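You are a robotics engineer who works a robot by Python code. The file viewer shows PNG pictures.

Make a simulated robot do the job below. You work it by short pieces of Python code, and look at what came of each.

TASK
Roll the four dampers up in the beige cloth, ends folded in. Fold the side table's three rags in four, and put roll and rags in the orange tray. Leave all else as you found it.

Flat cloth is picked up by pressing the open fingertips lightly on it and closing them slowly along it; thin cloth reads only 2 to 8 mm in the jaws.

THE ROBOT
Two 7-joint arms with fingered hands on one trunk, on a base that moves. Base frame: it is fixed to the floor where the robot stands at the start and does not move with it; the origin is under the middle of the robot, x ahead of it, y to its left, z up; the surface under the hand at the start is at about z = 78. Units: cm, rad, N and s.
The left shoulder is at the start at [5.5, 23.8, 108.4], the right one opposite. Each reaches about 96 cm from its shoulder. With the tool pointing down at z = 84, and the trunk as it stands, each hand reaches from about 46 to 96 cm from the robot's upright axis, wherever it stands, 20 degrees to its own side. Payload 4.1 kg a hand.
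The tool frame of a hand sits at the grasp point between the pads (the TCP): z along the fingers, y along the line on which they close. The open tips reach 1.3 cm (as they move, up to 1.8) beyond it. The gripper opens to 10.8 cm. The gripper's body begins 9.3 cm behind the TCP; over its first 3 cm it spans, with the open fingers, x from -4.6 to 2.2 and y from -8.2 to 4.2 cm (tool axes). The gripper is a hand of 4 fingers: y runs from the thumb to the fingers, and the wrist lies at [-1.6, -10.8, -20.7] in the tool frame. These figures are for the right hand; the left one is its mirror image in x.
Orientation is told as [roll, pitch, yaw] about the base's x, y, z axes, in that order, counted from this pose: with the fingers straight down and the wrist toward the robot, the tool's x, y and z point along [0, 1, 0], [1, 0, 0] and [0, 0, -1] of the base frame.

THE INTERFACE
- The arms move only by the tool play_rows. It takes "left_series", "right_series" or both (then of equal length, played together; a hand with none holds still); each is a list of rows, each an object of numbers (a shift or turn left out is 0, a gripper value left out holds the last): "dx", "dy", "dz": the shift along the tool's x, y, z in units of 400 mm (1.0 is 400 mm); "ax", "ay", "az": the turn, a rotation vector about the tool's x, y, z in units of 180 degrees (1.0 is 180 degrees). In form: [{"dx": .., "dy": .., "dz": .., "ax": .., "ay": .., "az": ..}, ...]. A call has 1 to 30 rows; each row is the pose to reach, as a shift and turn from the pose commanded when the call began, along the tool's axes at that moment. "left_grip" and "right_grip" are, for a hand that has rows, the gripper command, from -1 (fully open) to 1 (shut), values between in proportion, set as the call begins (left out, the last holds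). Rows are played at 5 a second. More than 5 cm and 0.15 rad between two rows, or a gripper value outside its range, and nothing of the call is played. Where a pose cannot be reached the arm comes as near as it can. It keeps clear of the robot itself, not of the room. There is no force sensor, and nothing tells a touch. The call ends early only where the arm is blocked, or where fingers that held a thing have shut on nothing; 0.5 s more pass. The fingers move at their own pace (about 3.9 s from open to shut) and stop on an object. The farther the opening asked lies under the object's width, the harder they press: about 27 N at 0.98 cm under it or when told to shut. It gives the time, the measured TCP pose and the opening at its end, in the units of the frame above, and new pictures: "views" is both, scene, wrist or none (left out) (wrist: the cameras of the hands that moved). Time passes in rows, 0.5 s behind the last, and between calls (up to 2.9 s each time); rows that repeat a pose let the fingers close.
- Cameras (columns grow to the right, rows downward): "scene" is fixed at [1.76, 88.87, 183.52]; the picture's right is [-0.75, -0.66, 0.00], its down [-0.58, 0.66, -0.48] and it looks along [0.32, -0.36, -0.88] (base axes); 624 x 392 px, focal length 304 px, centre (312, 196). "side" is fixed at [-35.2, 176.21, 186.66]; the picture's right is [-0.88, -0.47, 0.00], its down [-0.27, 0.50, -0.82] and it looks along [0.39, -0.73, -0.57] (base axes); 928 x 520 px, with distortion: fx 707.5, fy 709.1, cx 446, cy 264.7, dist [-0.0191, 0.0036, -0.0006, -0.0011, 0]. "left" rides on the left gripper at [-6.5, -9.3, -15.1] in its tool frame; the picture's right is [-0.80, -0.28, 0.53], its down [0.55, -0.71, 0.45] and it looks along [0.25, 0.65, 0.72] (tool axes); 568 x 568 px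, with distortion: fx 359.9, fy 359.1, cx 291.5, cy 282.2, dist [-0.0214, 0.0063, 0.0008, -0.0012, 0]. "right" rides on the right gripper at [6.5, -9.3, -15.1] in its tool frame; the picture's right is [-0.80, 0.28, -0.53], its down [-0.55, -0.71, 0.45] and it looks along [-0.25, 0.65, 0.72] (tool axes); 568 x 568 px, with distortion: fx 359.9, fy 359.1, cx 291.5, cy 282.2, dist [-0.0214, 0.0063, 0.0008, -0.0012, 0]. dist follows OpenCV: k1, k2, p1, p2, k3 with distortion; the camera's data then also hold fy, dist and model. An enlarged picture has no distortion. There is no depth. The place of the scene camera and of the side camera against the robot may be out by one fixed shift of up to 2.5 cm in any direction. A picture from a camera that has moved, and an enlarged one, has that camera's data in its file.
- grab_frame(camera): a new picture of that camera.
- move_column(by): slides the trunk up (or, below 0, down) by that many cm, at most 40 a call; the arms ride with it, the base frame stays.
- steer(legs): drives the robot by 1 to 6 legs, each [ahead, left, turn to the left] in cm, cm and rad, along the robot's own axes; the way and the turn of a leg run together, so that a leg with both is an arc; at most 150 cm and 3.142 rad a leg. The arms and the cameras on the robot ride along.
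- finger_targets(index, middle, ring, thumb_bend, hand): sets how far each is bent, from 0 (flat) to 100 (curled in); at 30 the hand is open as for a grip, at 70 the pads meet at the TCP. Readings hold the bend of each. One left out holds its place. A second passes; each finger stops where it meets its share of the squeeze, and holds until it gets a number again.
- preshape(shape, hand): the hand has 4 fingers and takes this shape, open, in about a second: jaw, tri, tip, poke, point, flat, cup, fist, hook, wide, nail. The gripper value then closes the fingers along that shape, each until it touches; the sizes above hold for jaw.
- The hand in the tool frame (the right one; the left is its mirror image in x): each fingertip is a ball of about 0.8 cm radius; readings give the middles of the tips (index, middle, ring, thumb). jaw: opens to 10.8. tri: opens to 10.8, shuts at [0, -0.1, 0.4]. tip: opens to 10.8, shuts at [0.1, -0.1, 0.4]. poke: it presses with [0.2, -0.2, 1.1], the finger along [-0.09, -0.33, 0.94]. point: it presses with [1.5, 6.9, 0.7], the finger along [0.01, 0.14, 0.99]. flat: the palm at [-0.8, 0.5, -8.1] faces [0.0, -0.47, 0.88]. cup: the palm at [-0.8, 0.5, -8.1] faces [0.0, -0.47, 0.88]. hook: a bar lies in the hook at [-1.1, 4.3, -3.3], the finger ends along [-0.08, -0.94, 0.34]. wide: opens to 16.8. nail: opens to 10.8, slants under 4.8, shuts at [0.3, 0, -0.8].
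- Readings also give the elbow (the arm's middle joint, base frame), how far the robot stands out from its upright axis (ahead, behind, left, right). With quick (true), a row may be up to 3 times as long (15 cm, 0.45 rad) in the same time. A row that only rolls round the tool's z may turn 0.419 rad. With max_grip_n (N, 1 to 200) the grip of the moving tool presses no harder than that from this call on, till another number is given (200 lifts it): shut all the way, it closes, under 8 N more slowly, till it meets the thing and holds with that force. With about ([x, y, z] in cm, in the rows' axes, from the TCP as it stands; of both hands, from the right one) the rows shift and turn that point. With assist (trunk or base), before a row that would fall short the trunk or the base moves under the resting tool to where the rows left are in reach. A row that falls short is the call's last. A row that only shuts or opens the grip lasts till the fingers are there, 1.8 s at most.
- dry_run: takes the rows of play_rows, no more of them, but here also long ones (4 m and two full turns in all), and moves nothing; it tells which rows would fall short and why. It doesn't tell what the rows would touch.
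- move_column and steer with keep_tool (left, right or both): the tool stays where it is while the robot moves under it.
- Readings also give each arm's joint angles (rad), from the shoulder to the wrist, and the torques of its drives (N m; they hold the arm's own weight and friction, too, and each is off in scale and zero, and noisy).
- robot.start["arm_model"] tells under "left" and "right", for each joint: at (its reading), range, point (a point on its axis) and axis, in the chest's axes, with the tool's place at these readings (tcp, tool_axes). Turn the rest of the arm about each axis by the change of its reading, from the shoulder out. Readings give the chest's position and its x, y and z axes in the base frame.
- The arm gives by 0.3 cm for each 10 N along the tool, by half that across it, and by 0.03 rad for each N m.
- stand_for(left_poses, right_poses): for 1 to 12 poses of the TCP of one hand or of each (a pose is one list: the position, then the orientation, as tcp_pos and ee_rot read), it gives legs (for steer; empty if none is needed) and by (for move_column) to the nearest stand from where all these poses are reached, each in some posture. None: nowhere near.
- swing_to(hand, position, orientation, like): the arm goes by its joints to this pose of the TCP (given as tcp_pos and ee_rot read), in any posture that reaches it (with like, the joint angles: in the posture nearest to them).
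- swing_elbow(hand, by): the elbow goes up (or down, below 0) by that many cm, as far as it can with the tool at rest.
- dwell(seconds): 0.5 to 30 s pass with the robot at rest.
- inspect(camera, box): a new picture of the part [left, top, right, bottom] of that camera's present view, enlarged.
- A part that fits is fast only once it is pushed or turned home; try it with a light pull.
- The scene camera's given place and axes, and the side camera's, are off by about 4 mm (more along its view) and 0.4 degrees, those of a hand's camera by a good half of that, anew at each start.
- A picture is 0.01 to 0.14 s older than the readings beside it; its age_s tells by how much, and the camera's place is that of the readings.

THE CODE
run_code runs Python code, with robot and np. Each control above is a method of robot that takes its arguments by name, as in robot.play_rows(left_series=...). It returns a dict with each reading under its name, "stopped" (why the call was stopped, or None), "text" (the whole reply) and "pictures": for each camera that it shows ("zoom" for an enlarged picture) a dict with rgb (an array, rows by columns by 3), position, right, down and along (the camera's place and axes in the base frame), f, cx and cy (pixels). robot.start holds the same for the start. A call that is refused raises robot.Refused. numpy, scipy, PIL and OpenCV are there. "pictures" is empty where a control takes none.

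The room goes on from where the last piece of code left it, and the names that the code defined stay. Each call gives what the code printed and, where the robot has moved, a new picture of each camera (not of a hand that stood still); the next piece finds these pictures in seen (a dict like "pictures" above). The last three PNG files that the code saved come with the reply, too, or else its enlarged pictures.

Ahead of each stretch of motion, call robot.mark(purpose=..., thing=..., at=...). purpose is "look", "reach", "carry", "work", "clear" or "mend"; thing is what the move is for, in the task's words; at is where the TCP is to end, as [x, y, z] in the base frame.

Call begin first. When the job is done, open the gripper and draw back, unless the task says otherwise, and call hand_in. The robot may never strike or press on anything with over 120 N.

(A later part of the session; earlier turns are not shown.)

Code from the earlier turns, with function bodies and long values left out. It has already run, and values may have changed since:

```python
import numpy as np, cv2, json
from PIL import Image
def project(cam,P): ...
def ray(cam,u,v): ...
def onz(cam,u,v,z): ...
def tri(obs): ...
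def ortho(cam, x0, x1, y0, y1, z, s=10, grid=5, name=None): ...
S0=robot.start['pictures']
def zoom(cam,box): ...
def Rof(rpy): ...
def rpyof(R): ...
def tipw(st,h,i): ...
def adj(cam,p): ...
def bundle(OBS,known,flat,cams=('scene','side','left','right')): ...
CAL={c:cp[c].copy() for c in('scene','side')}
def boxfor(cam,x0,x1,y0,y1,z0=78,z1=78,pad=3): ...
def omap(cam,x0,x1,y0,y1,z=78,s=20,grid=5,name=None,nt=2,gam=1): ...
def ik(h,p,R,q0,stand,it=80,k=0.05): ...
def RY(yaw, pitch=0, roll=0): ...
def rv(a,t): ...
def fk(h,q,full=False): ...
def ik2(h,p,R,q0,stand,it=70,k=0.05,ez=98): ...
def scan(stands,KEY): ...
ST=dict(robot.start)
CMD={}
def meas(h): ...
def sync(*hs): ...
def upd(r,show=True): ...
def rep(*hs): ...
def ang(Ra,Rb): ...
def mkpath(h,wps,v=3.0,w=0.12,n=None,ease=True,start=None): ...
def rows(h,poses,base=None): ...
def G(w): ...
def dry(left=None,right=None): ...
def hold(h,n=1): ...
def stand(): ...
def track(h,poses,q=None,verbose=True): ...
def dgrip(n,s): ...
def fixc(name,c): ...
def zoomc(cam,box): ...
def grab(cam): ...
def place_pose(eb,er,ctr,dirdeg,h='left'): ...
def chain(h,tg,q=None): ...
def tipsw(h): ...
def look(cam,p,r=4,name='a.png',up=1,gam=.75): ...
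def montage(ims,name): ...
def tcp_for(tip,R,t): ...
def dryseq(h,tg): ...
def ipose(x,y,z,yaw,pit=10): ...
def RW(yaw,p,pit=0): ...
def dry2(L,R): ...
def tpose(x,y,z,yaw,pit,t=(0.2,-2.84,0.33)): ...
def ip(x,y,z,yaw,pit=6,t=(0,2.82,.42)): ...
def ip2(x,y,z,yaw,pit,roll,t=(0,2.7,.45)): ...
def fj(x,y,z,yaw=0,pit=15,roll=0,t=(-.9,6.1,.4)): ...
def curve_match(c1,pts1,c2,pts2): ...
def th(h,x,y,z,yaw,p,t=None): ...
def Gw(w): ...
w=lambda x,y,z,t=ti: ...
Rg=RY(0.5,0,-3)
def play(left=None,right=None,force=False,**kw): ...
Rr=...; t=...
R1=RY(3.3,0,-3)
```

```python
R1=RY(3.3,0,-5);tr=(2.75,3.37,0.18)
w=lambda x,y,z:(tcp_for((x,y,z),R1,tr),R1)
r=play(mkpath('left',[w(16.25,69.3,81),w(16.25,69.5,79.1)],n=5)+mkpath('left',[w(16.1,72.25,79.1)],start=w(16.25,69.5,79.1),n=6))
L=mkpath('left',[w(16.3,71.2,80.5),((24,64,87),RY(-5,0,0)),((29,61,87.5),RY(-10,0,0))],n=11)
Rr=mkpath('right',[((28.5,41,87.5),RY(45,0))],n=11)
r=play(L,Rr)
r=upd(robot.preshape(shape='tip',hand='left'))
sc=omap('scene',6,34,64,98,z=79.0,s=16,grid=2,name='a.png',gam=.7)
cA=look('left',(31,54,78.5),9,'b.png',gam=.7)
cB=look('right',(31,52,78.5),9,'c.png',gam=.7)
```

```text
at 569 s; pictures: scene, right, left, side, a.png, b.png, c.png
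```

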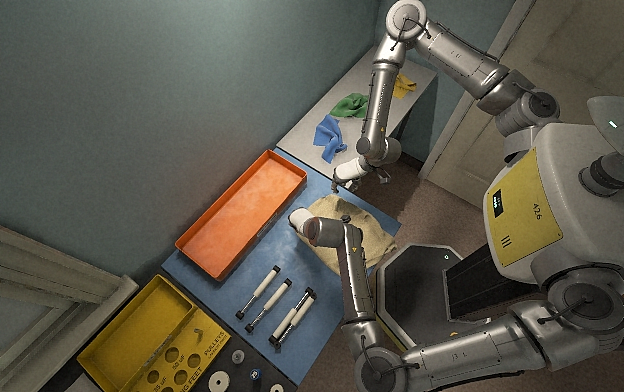

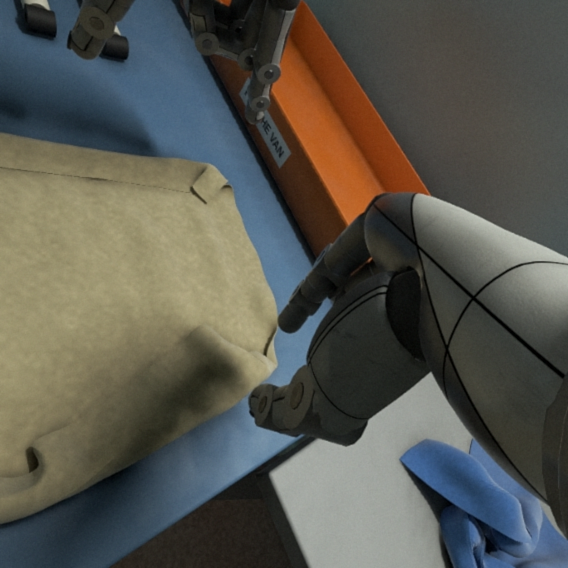

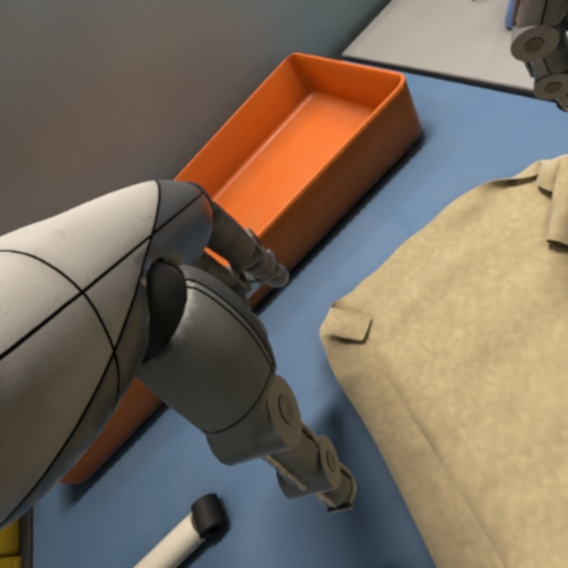

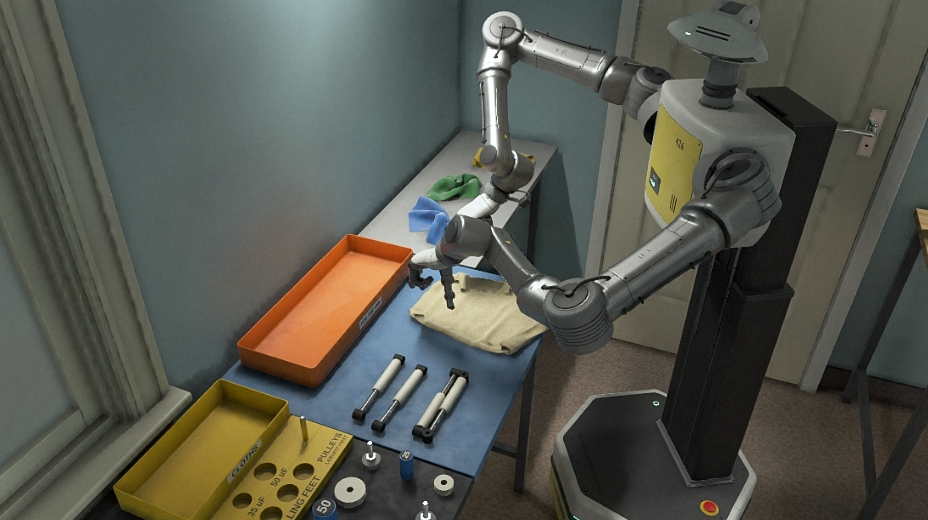

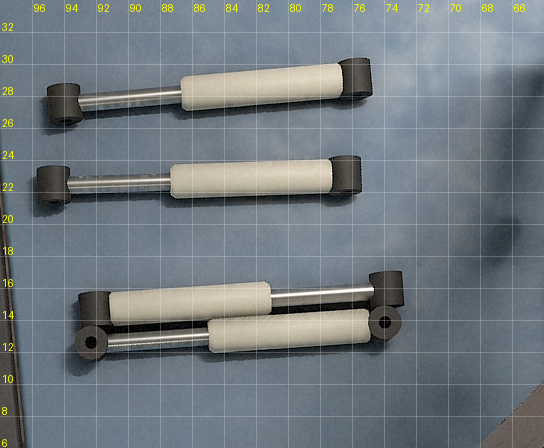

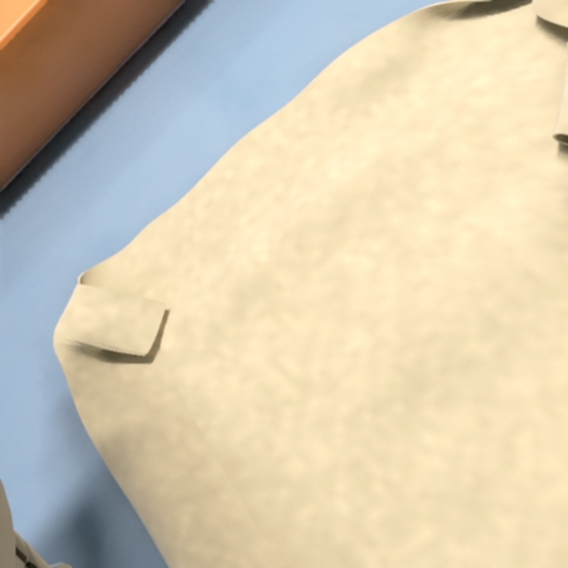

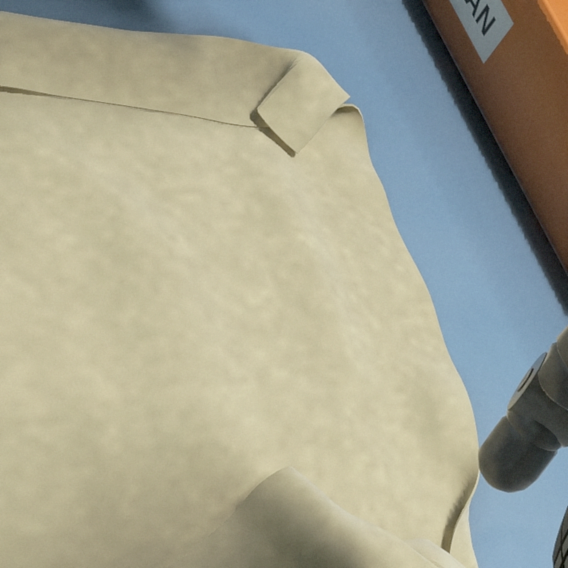

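```python
c1=look('side',(32,60,78.5),5,'a.png',gam=.7)
c2=look('left',(31,45,78.5),6,'b.png',gam=.7)
c3=look('right',(31,45,78.5),7,'c.png',gam=.7)
print(tri([(cA,168,308),(cB,296,152)]),tri([(cA,147,356),(cB,255,110)]),tri([(cA,78,284),(cB,350,96)]))
```

```text
(array([33.01, 57.23, 78.55]), array([0., 0.])) (array([31.94, 58.8 , 78.78]), array([0.05, 0.05])) (array([35.46, 59.09, 79.54]), array([0.08, 0.08]))
at 569 s; pictures: a.png, b.png, c.png
```

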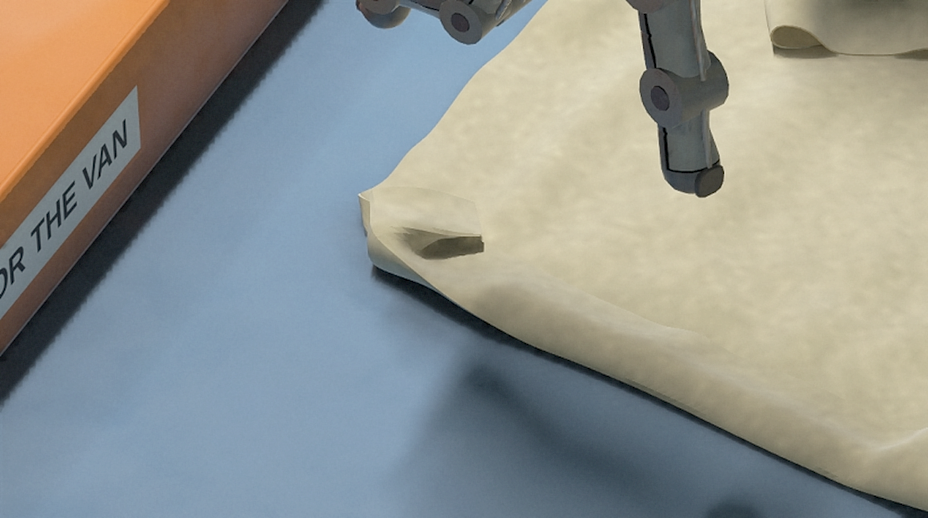

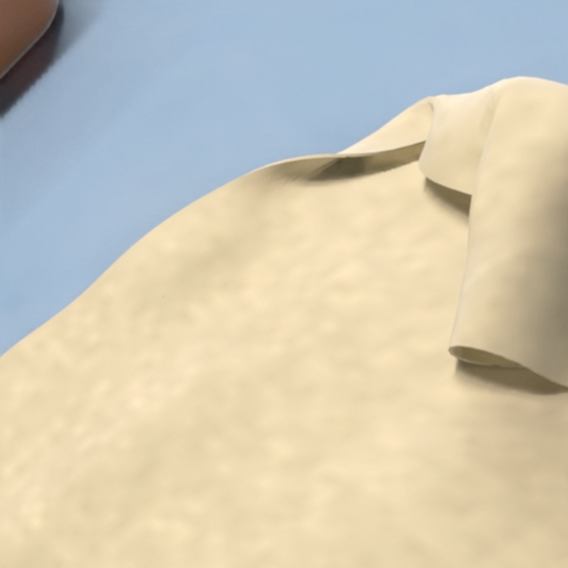

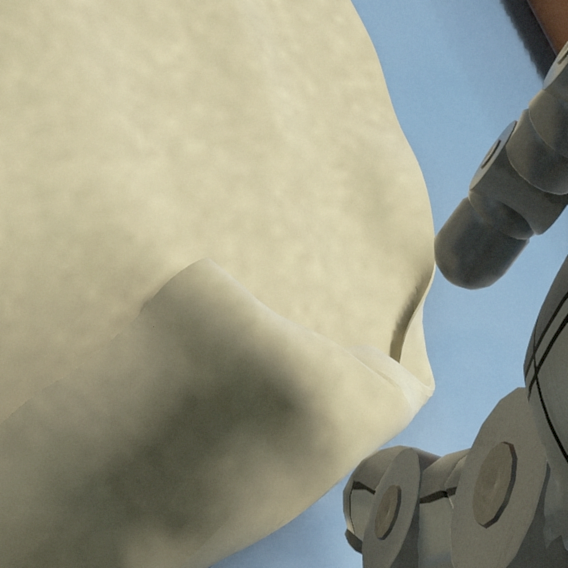

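```python
print(tri([(c2,450,348),(c3,207,260)]), tri([(c2,420,160),(c3,352,346)]))
robot.mark(purpose='mend',thing='beige cloth, far corners, to spread it flat',at=[33,59.5,79.8])
Rl_=RY(-35,14);tl=(0,2.3,.42)
w=lambda x,y,z,t=tl:(tcp_for((x,y,z),Rl_,t),Rl_)
L=mkpath('left',[w(36.2,57.2,82),w(36.0,57.2,79.05),w(34.7,58.3,79.0)],n=16)
Rr_=RY(35,-1)
c0=np.array([29.35,44.75,79.25])
Rr=mkpath('right',[(c0+[0,0,3],Rr_),(c0,Rr_)],n=14)
r=play(L,Rr,lw=3.0,rw=3.0)
print(tipsw('left'),tipsw('right'))
c1=look('side',(33,59,78.5),5,'a.png',gam=.7)
c2=look('left',(33,58,78.5),5,'b.png',gam=.7)
c3=look('right',(30,45,78.5),6,'c.png',gam=.7)
```

```text
(array([28.81, 45.82, 79.27]), array([0.01, 0.01])) (array([31.89, 42.93, 79.6 ]), array([0.33, 0.33]))
[array([34.48, 58.19, 78.98]), array([31.04, 60.78, 80.23])] [array([31.16, 46.09, 78.92]), array([27.49, 43.31, 79.05])]
at 573 s; pictures: scene, right, left, side, a.png, b.png, c.png
```

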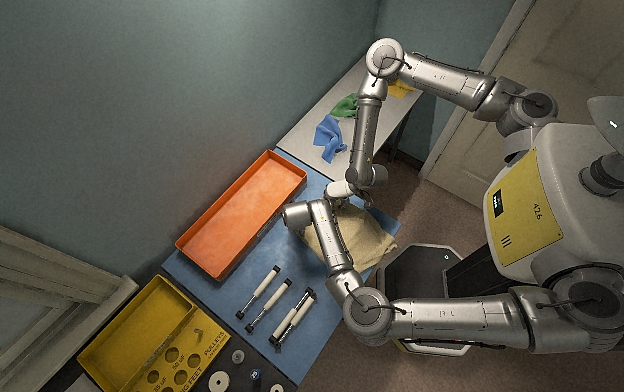

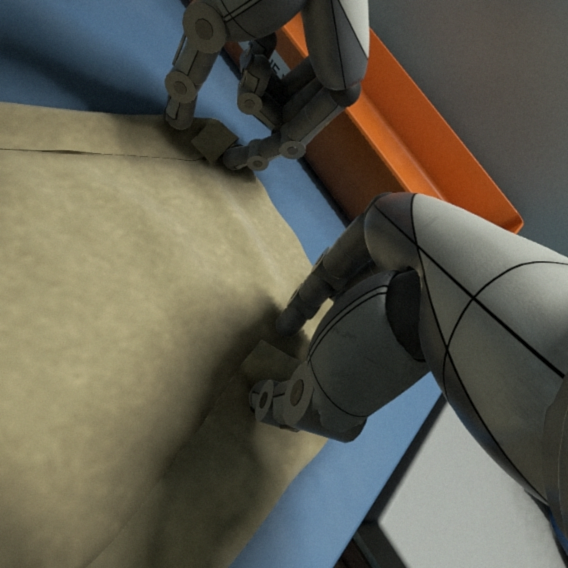

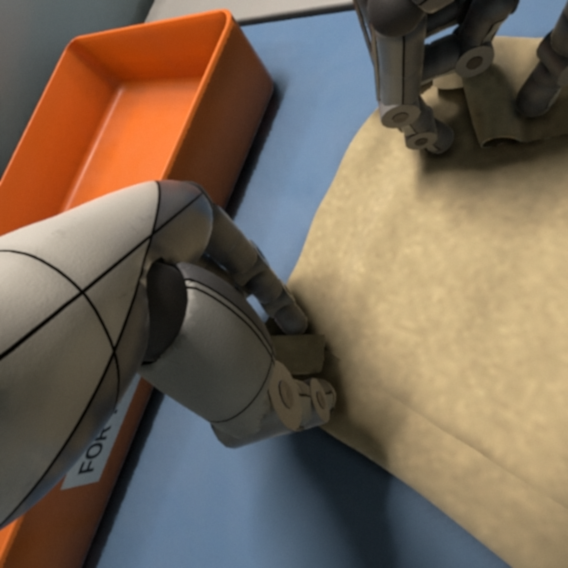

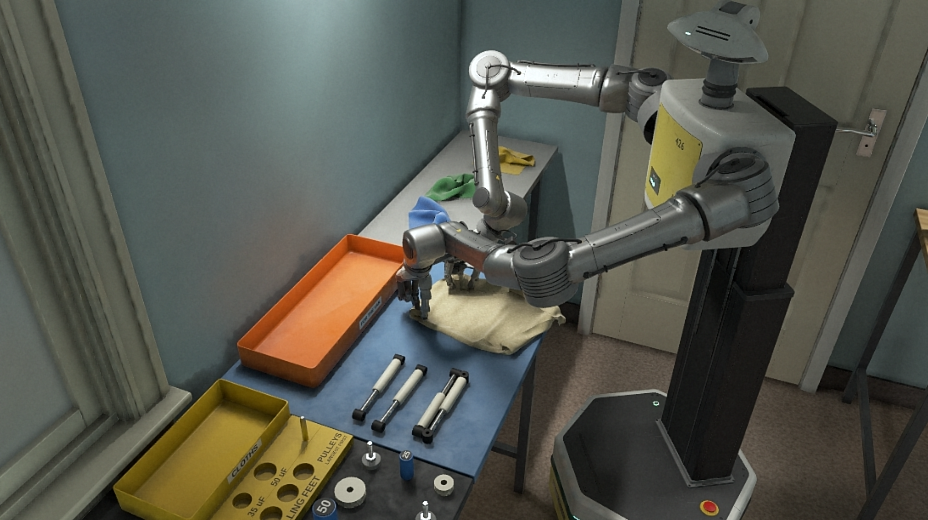

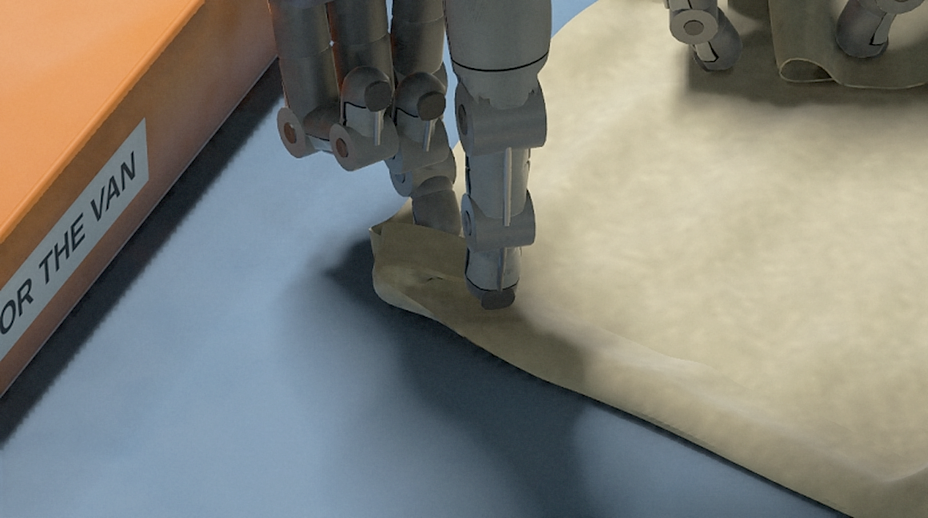

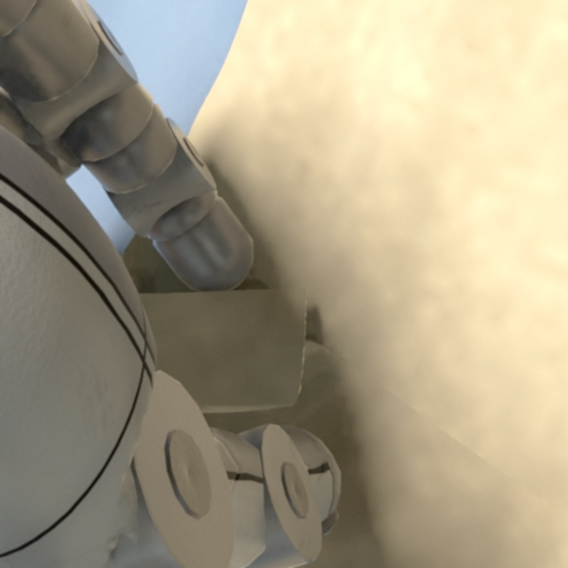

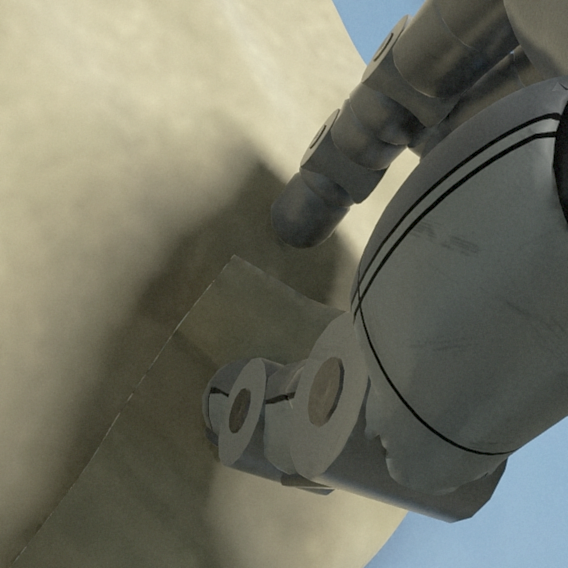

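```python
e=w(34.0,58.7,79.45,(-.16,.45,.48))
L=mkpath('left',[e],n=7,ease=False)+[e]*2
p1=c0+0.3*Rr_[:,1]+[0,0,0.15]
Rr=mkpath('right',[(p1,Rr_)],n=7,ease=False)+[(p1,Rr_)]*2
r=play(L,Rr,lw=0,rw=0,max_grip_n=8)
L=hold('left',1)+mkpath('left',[(e[0]+[0,0.8,3],Rl_),(e[0]+[-0.5,3,7],RY(-28,8))],n=8)
Rr=hold('right',1)+mkpath('right',[(p1+[0.3,-0.8,3],Rr_),(p1+[1.5,-3.5,7.5],RY(32,0))],n=8)
r=play(L,Rr,max_grip_n=18)
c1=look('side',(28,52,82),16,'a.png',gam=.7)
c2=look('left',(32,58,85),8,'b.png',gam=.7)
c3=look('right',(30,44,85),8,'c.png',gam=.7)
```

```text
at 578 s; pictures: scene, right, left, side, a.png, b.png, c.png
```

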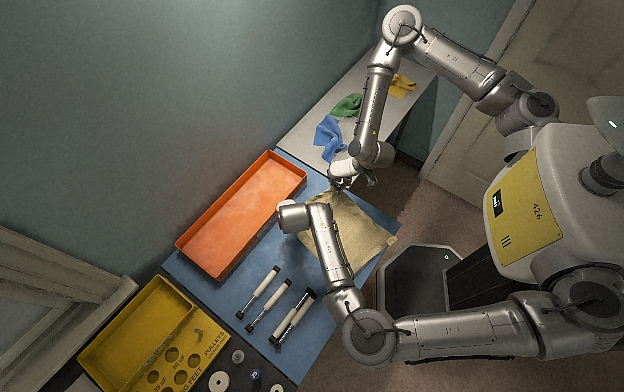

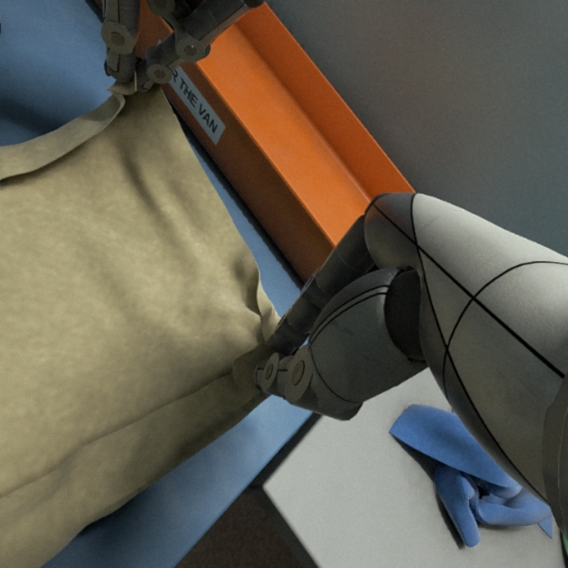

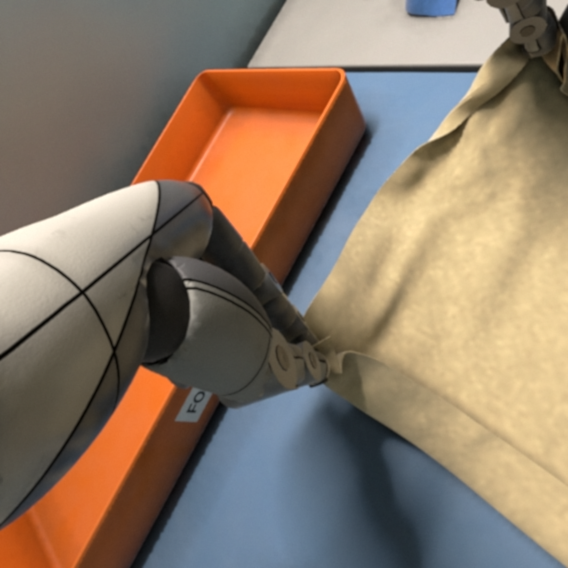

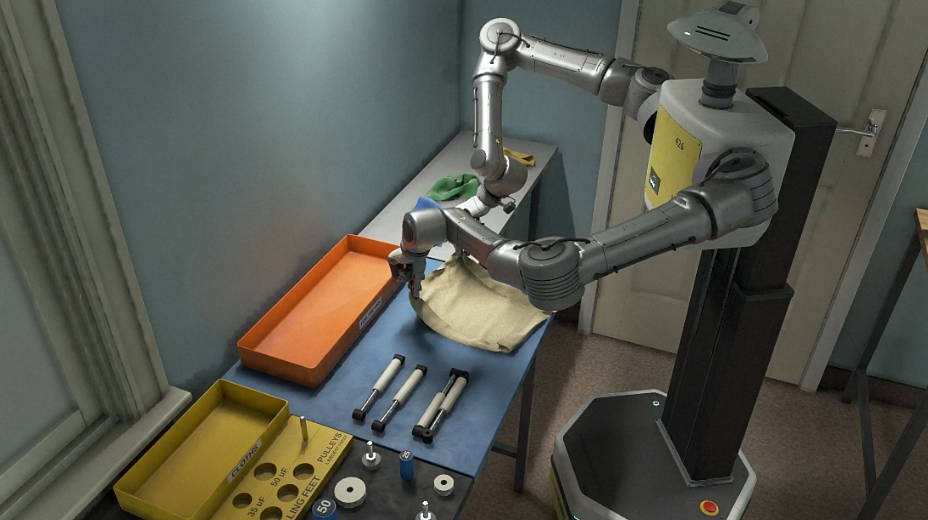

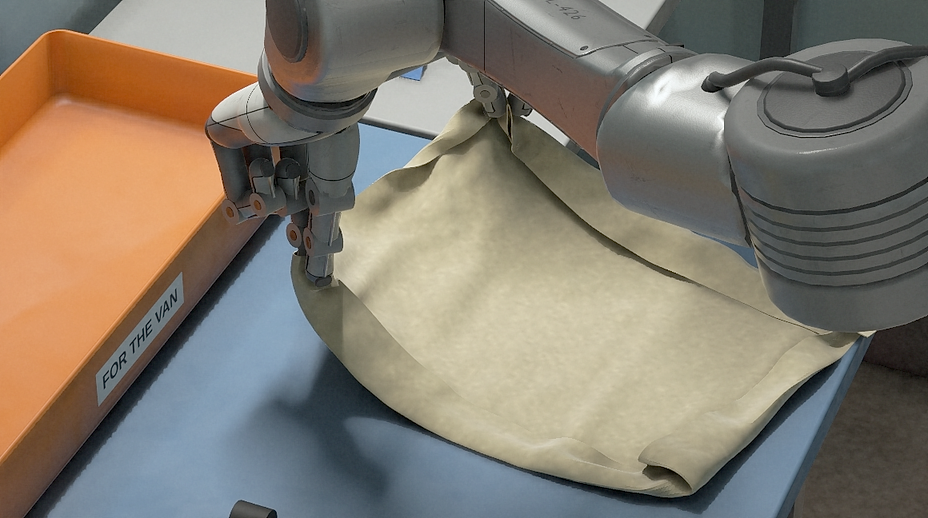

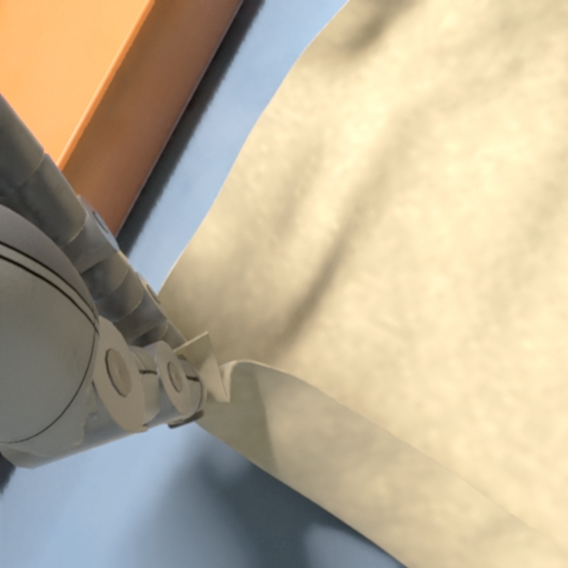

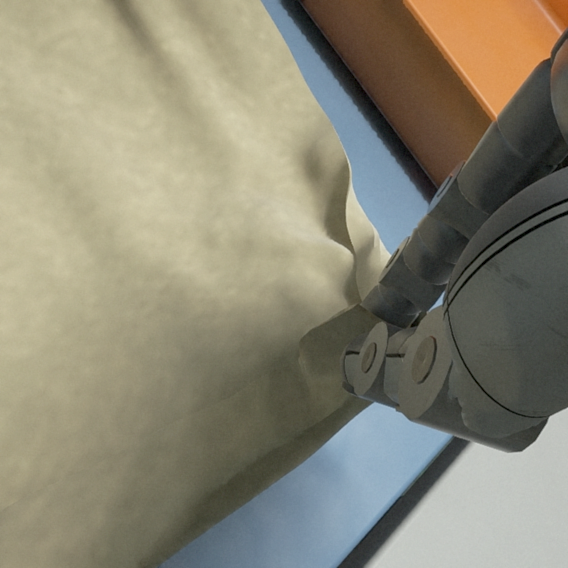

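```python
L=mkpath('left',[((28,64.5,100),RY(-15,0)),((24,66.5,116),RY(-5,-15))],n=16)
Rr=mkpath('right',[((28,40.5,100),RY(25,-3)),((24.5,40.0,116),RY(15,-15))],n=16)
print(dry2(L,Rr))
r=play(L,Rr)
rep('left');rep('right')
c1=look('side',(24,52,98),24,'a.png',gam=.7)
c3=look('scene',(24,52,100),24,'c.png',up=2,gam=.7)
```

```text
every row is in reach
left [ 24.07  66.49 115.99] cmd [ 24.   66.5 116. ] rpy [ -0.11 -14.61  -5.33] w 0.0 elb [-19.7, 87.5, 125.5] 
   tips [[-0.18, 0.47, 0.51], [0.87, -0.23, -6.29], [2.67, -0.38, -7.07], [-0.1, -0.78, 0.46]] 
   q [1.321, 1.014, -1.031, 2.19, 1.011, -1.04, 0.887] tq [20.15, 6.17, 8.2, -1.22, -2.11, 0.5, 0.01]
right [ 24.47  39.88 115.98] cmd [ 24.5  40.  116. ] rpy [  0.11 -14.9   15.13] w 0.0 elb [26.6, 10.5, 149.3] 
   tips [[0.23, 0.36, 0.44], [-0.91, -0.17, -6.3], [-2.68, -0.57, -7.04], [0.1, -1.22, 0.36]] 
   q [2.194, 1.107, -1.723, 2.407, -1.895, 1.557, -1.059] tq [15.63, 2.99, 7.79, -2.37, 0.07, 0.52, -0.28]
at 584 s; pictures: scene, right, left, side, a.png, c.png
```

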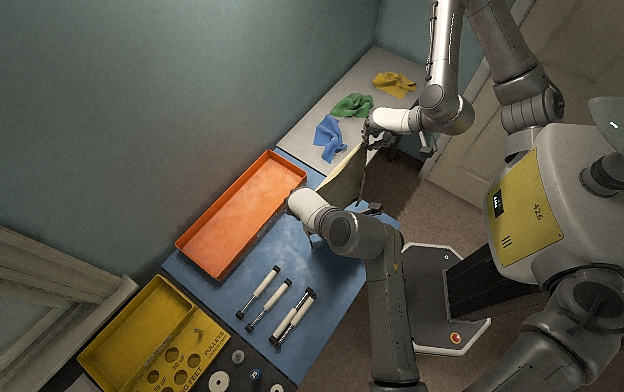

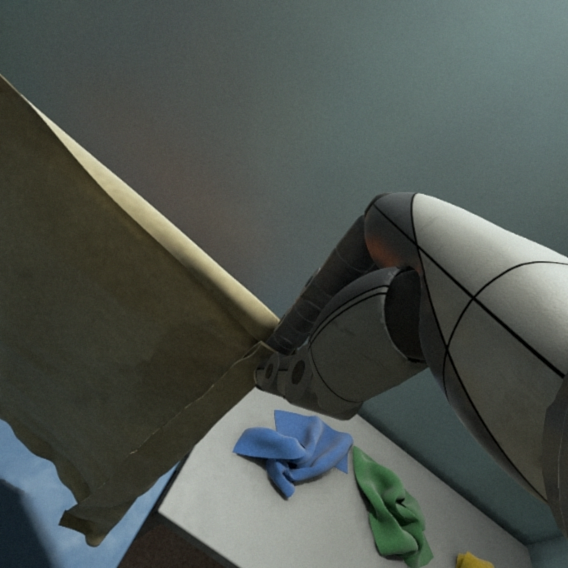

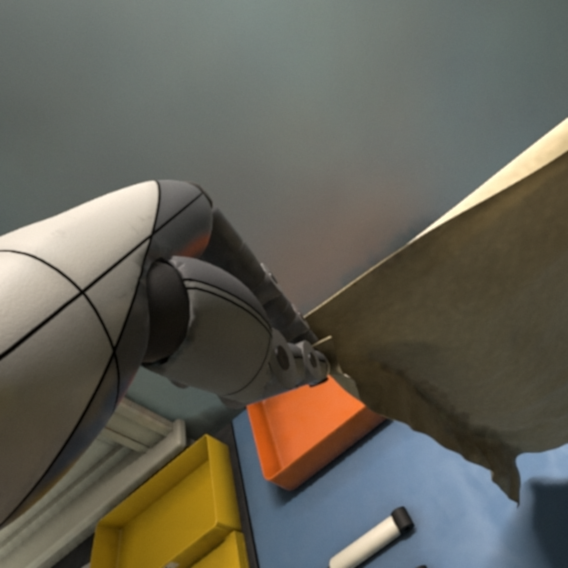

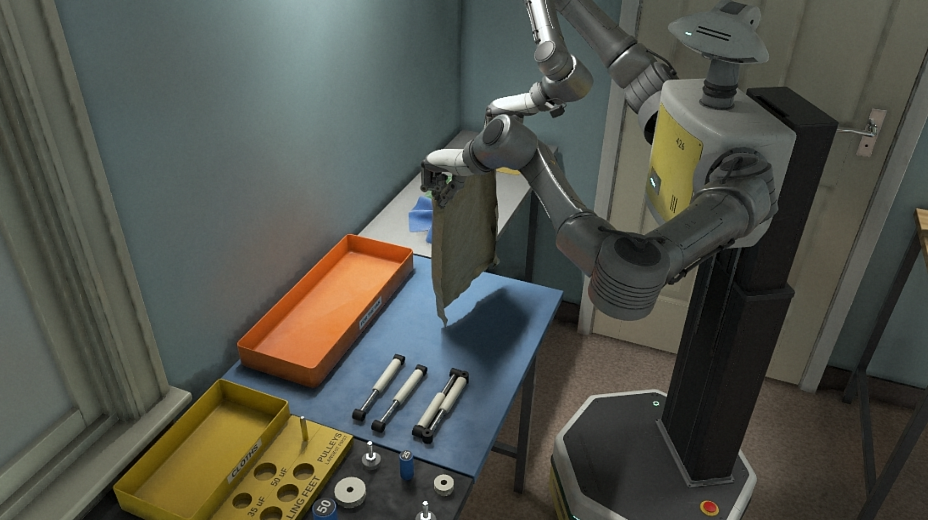

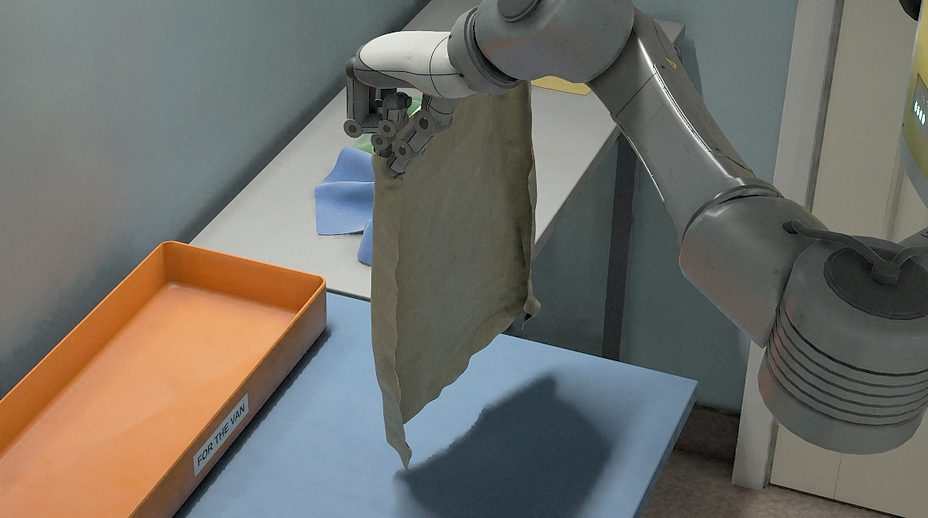

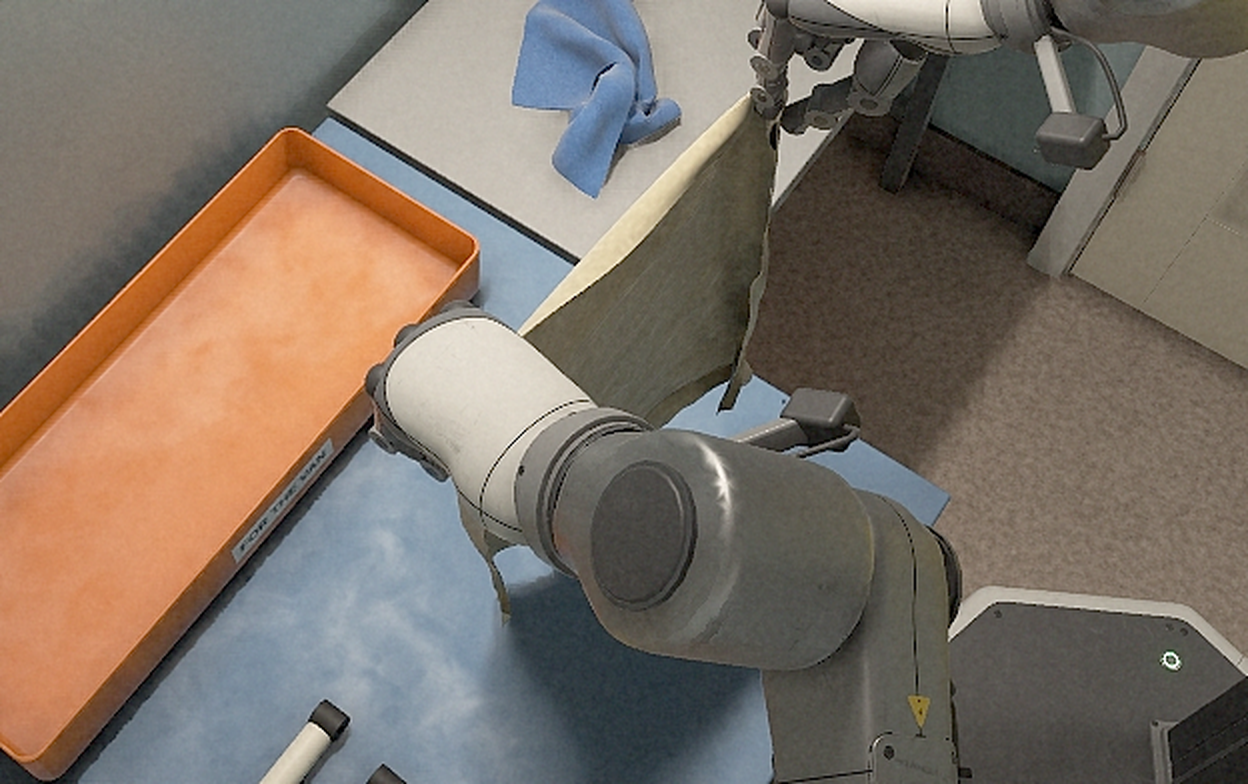

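```python
c1=look('side',(24,65,113),6,'a.png',gam=.55)
c2=look('right',(24,43,112),7,'b.png',gam=.5)
c3=look('side',(24,54,86),13,'c.png',gam=.55)
```

```text
at 588 s; pictures: a.png, b.png, c.png
```

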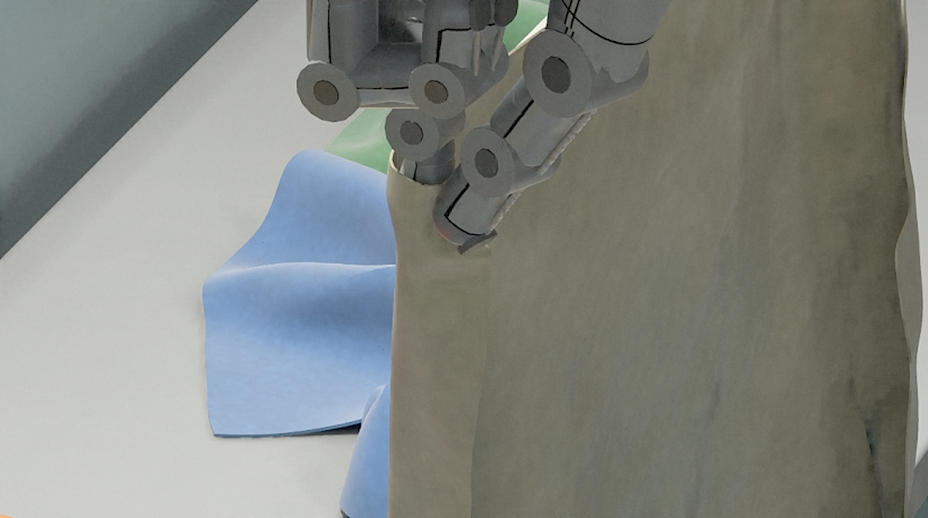

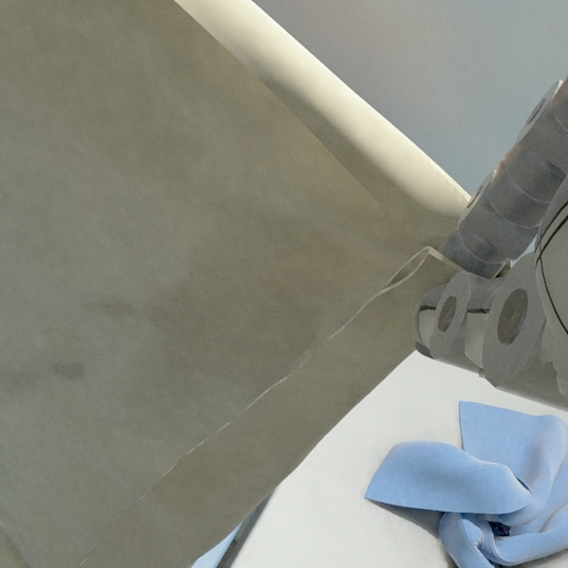

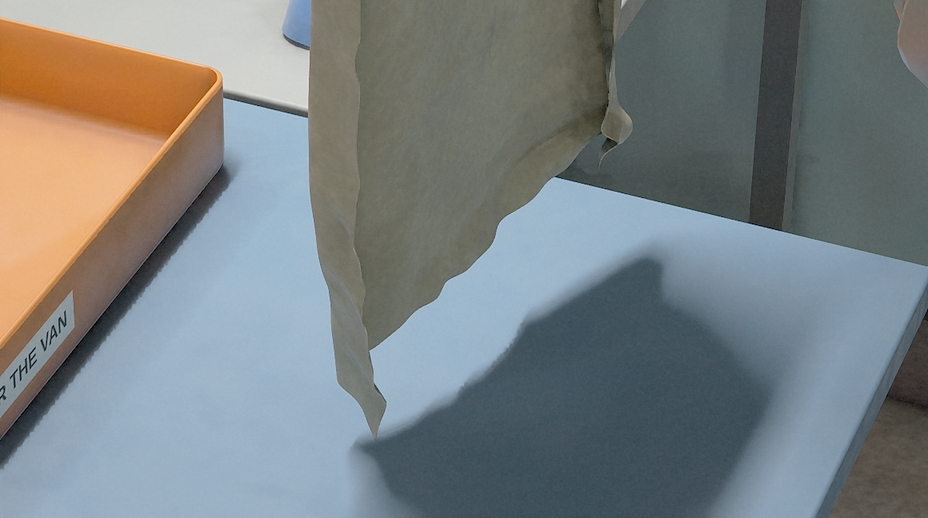

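```python
cs=adj(dict(S0['side']),CAL['side']);cs['rgb']=seen['side']['rgb']
im=ortho(cs,-100,20,-70,70,0,s=6,grid=10)
cc=adj(dict(S0['scene']),CAL['scene']);cc['rgb']=seen['scene']['rgb']
im2=ortho(cc,-100,20,-70,70,0,s=6,grid=10)
o=Image.new('RGB',(im.width*2,im.height));o.paste(im,(0,0));o.paste(im2,(im.width,0));o.save('a.png')
print(onz(cs,843,392,0),onz(cs,890,470,0),onz(cs,920,212,78))
```

```text
[-76.92 -60.19   0.  ] [-93.05 -28.07   0.  ] [-75.77 -56.94  78.  ]
at 588 s; pictures: a.png
```

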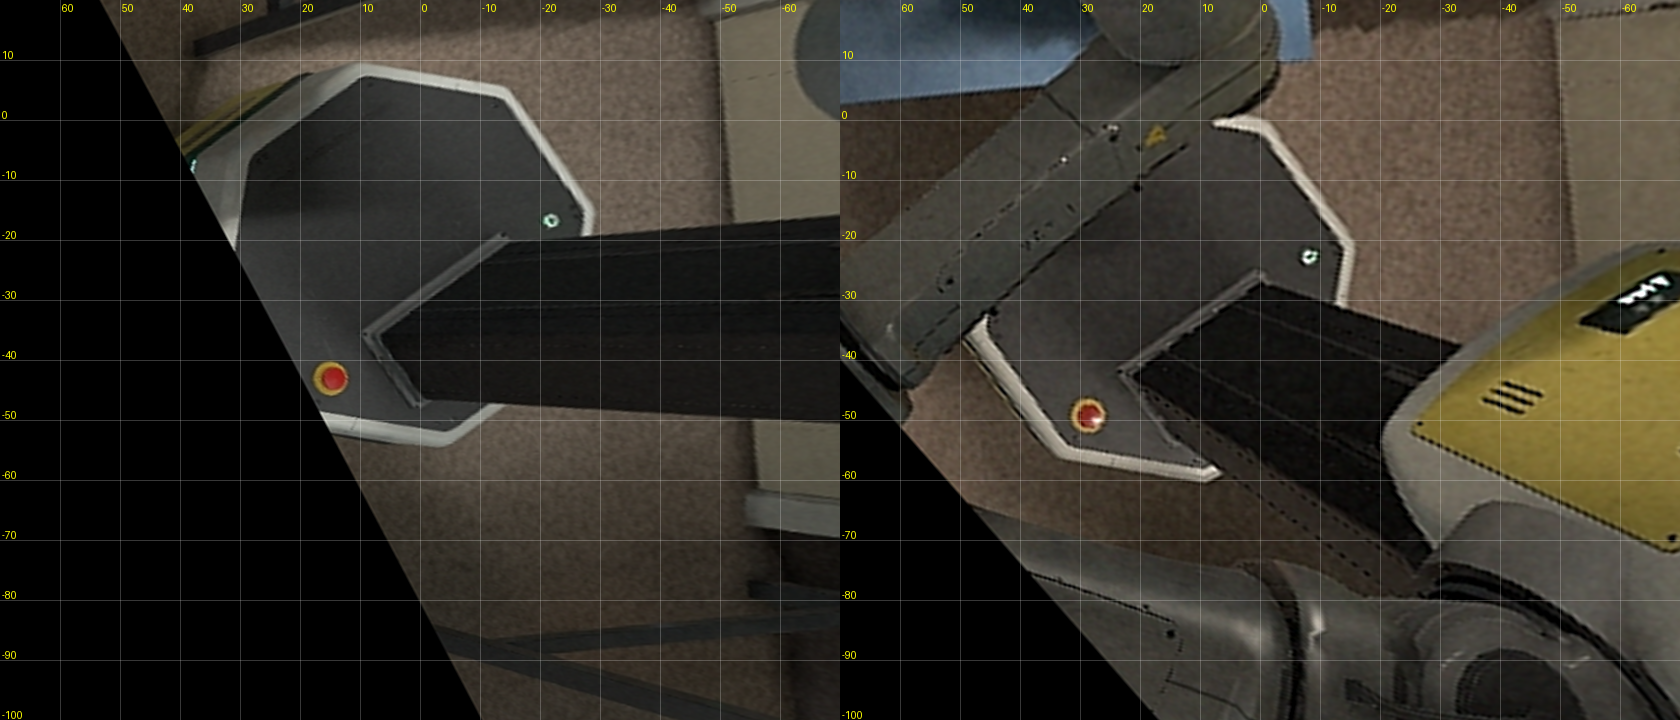

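```python
robot.mark(purpose='mend',thing='beige cloth, drawn flat over the table edge',at=[37,69,81])
r=upd(robot.steer(legs=[[-8.5,3.6,0]]));sync()
print(ST['robot x, y, heading'],CMD['left'][0],CMD['right'][0])
for yl,yr in [(-70,80),(-60,70),(-50,60)]:
    L=mkpath('left',[((8,66.5,116),RY(yl*.6,-8)),((2.0,66.6,115),RY(yl,0))],n=16)
    Rr=mkpath('right',[((9.5,38.5,115),RY(15+(yr-15)*.6,-8)),((4.6,37.6,113),RY(yr,0))],n=16)
    print(yl,yr,dry2(L,Rr)[:300])
```

```text
[-33.43, 24.35, 0.618] [ 15.29  64.53 115.9 ] [ 15.6   37.97 115.9 ]
-70 80 every row is in reach
-60 70 every row is in reach
-50 60 every row is in reach
at 589 s; pictures: scene, right, left, side
```

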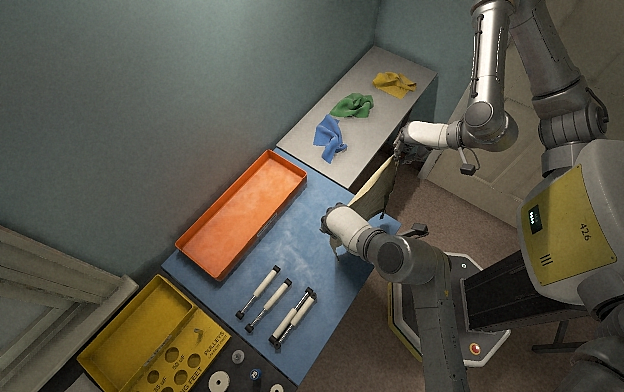

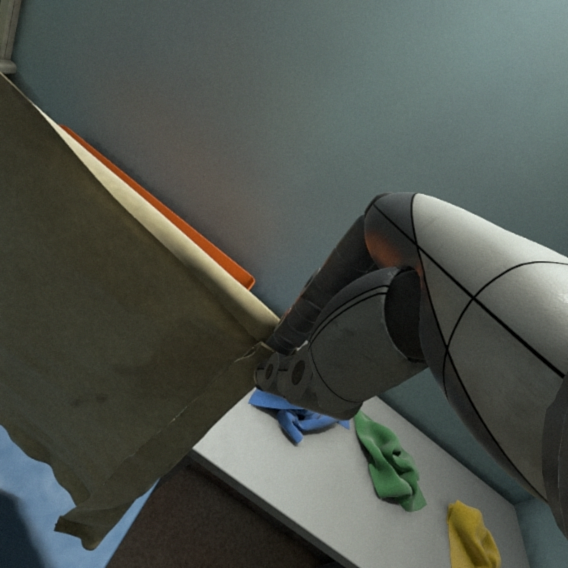

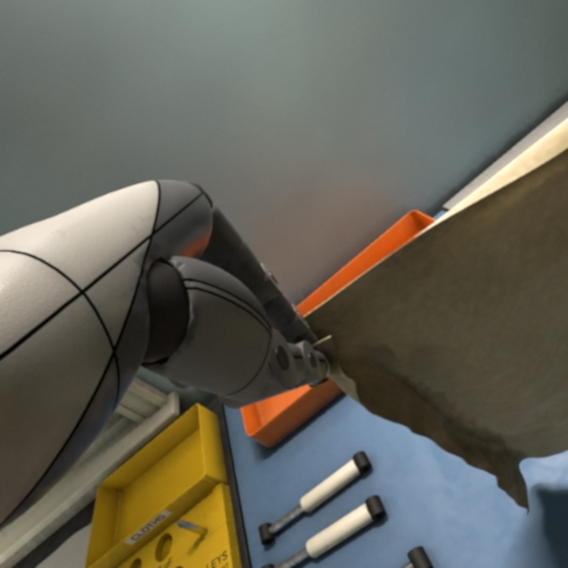

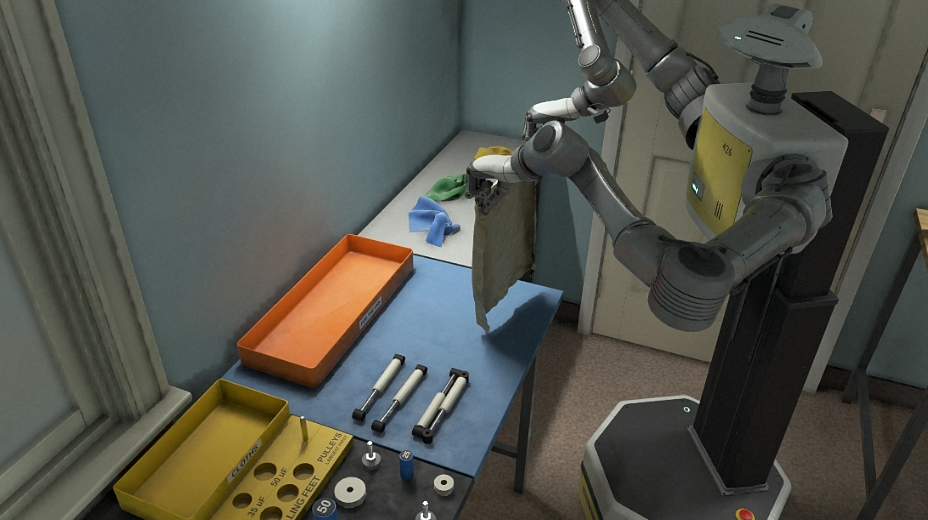

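```python
yl,yr=-70,80
L=mkpath('left',[((8,66.5,116),RY(yl*.6,-8)),((1.5,66.6,115.5),RY(yl,0))],n=16)
Rr=mkpath('right',[((9.5,38.5,115),RY(15+(yr-15)*.6,-8)),((4.0,37.8,113.5),RY(yr,0))],n=16)
r=play(L,Rr)
rep('left');rep('right')
c1=look('side',(3,52,98),24,'a.png',gam=.6)
c2=look('right',(3,50,105),20,'b.png',gam=.55)
c3=look('left',(3,55,105),20,'c.png',gam=.55)
```

```text
left [  1.43  66.52 115.56] cmd [  1.5  66.6 115.5] rpy [  0.29  -0.11 -70.02] w 0.0 elb [-33.2, 86.5, 128.3] 
   tips [[-0.14, 0.64, 0.54], [0.87, -0.23, -6.29], [2.67, -0.38, -7.07], [-0.17, -0.73, 0.38]] 
   q [1.333, 1.145, -0.829, 2.004, 2.178, -1.344, -0.641] tq [19.87, 6.46, 7.26, -2.3, -0.49, 0.68, 0.0]
right [  3.98  37.74 113.53] cmd [  4.   37.8 113.5] rpy [-0.11 -0.29 80.1 ] w 0.0 elb [18.3, -1.2, 144.9] 
   tips [[0.23, 0.36, 0.44], [-0.91, -0.17, -6.3], [-2.68, -0.57, -7.04], [0.03, -1.22, 0.33]] 
   q [2.082, 1.372, -1.7, 2.456, -1.6, 0.791, -2.302] tq [13.39, 1.43, 7.95, -2.46, 0.65, -0.66, -0.28]
at 597 s; pictures: scene, right, left, side, a.png, b.png, c.png
```

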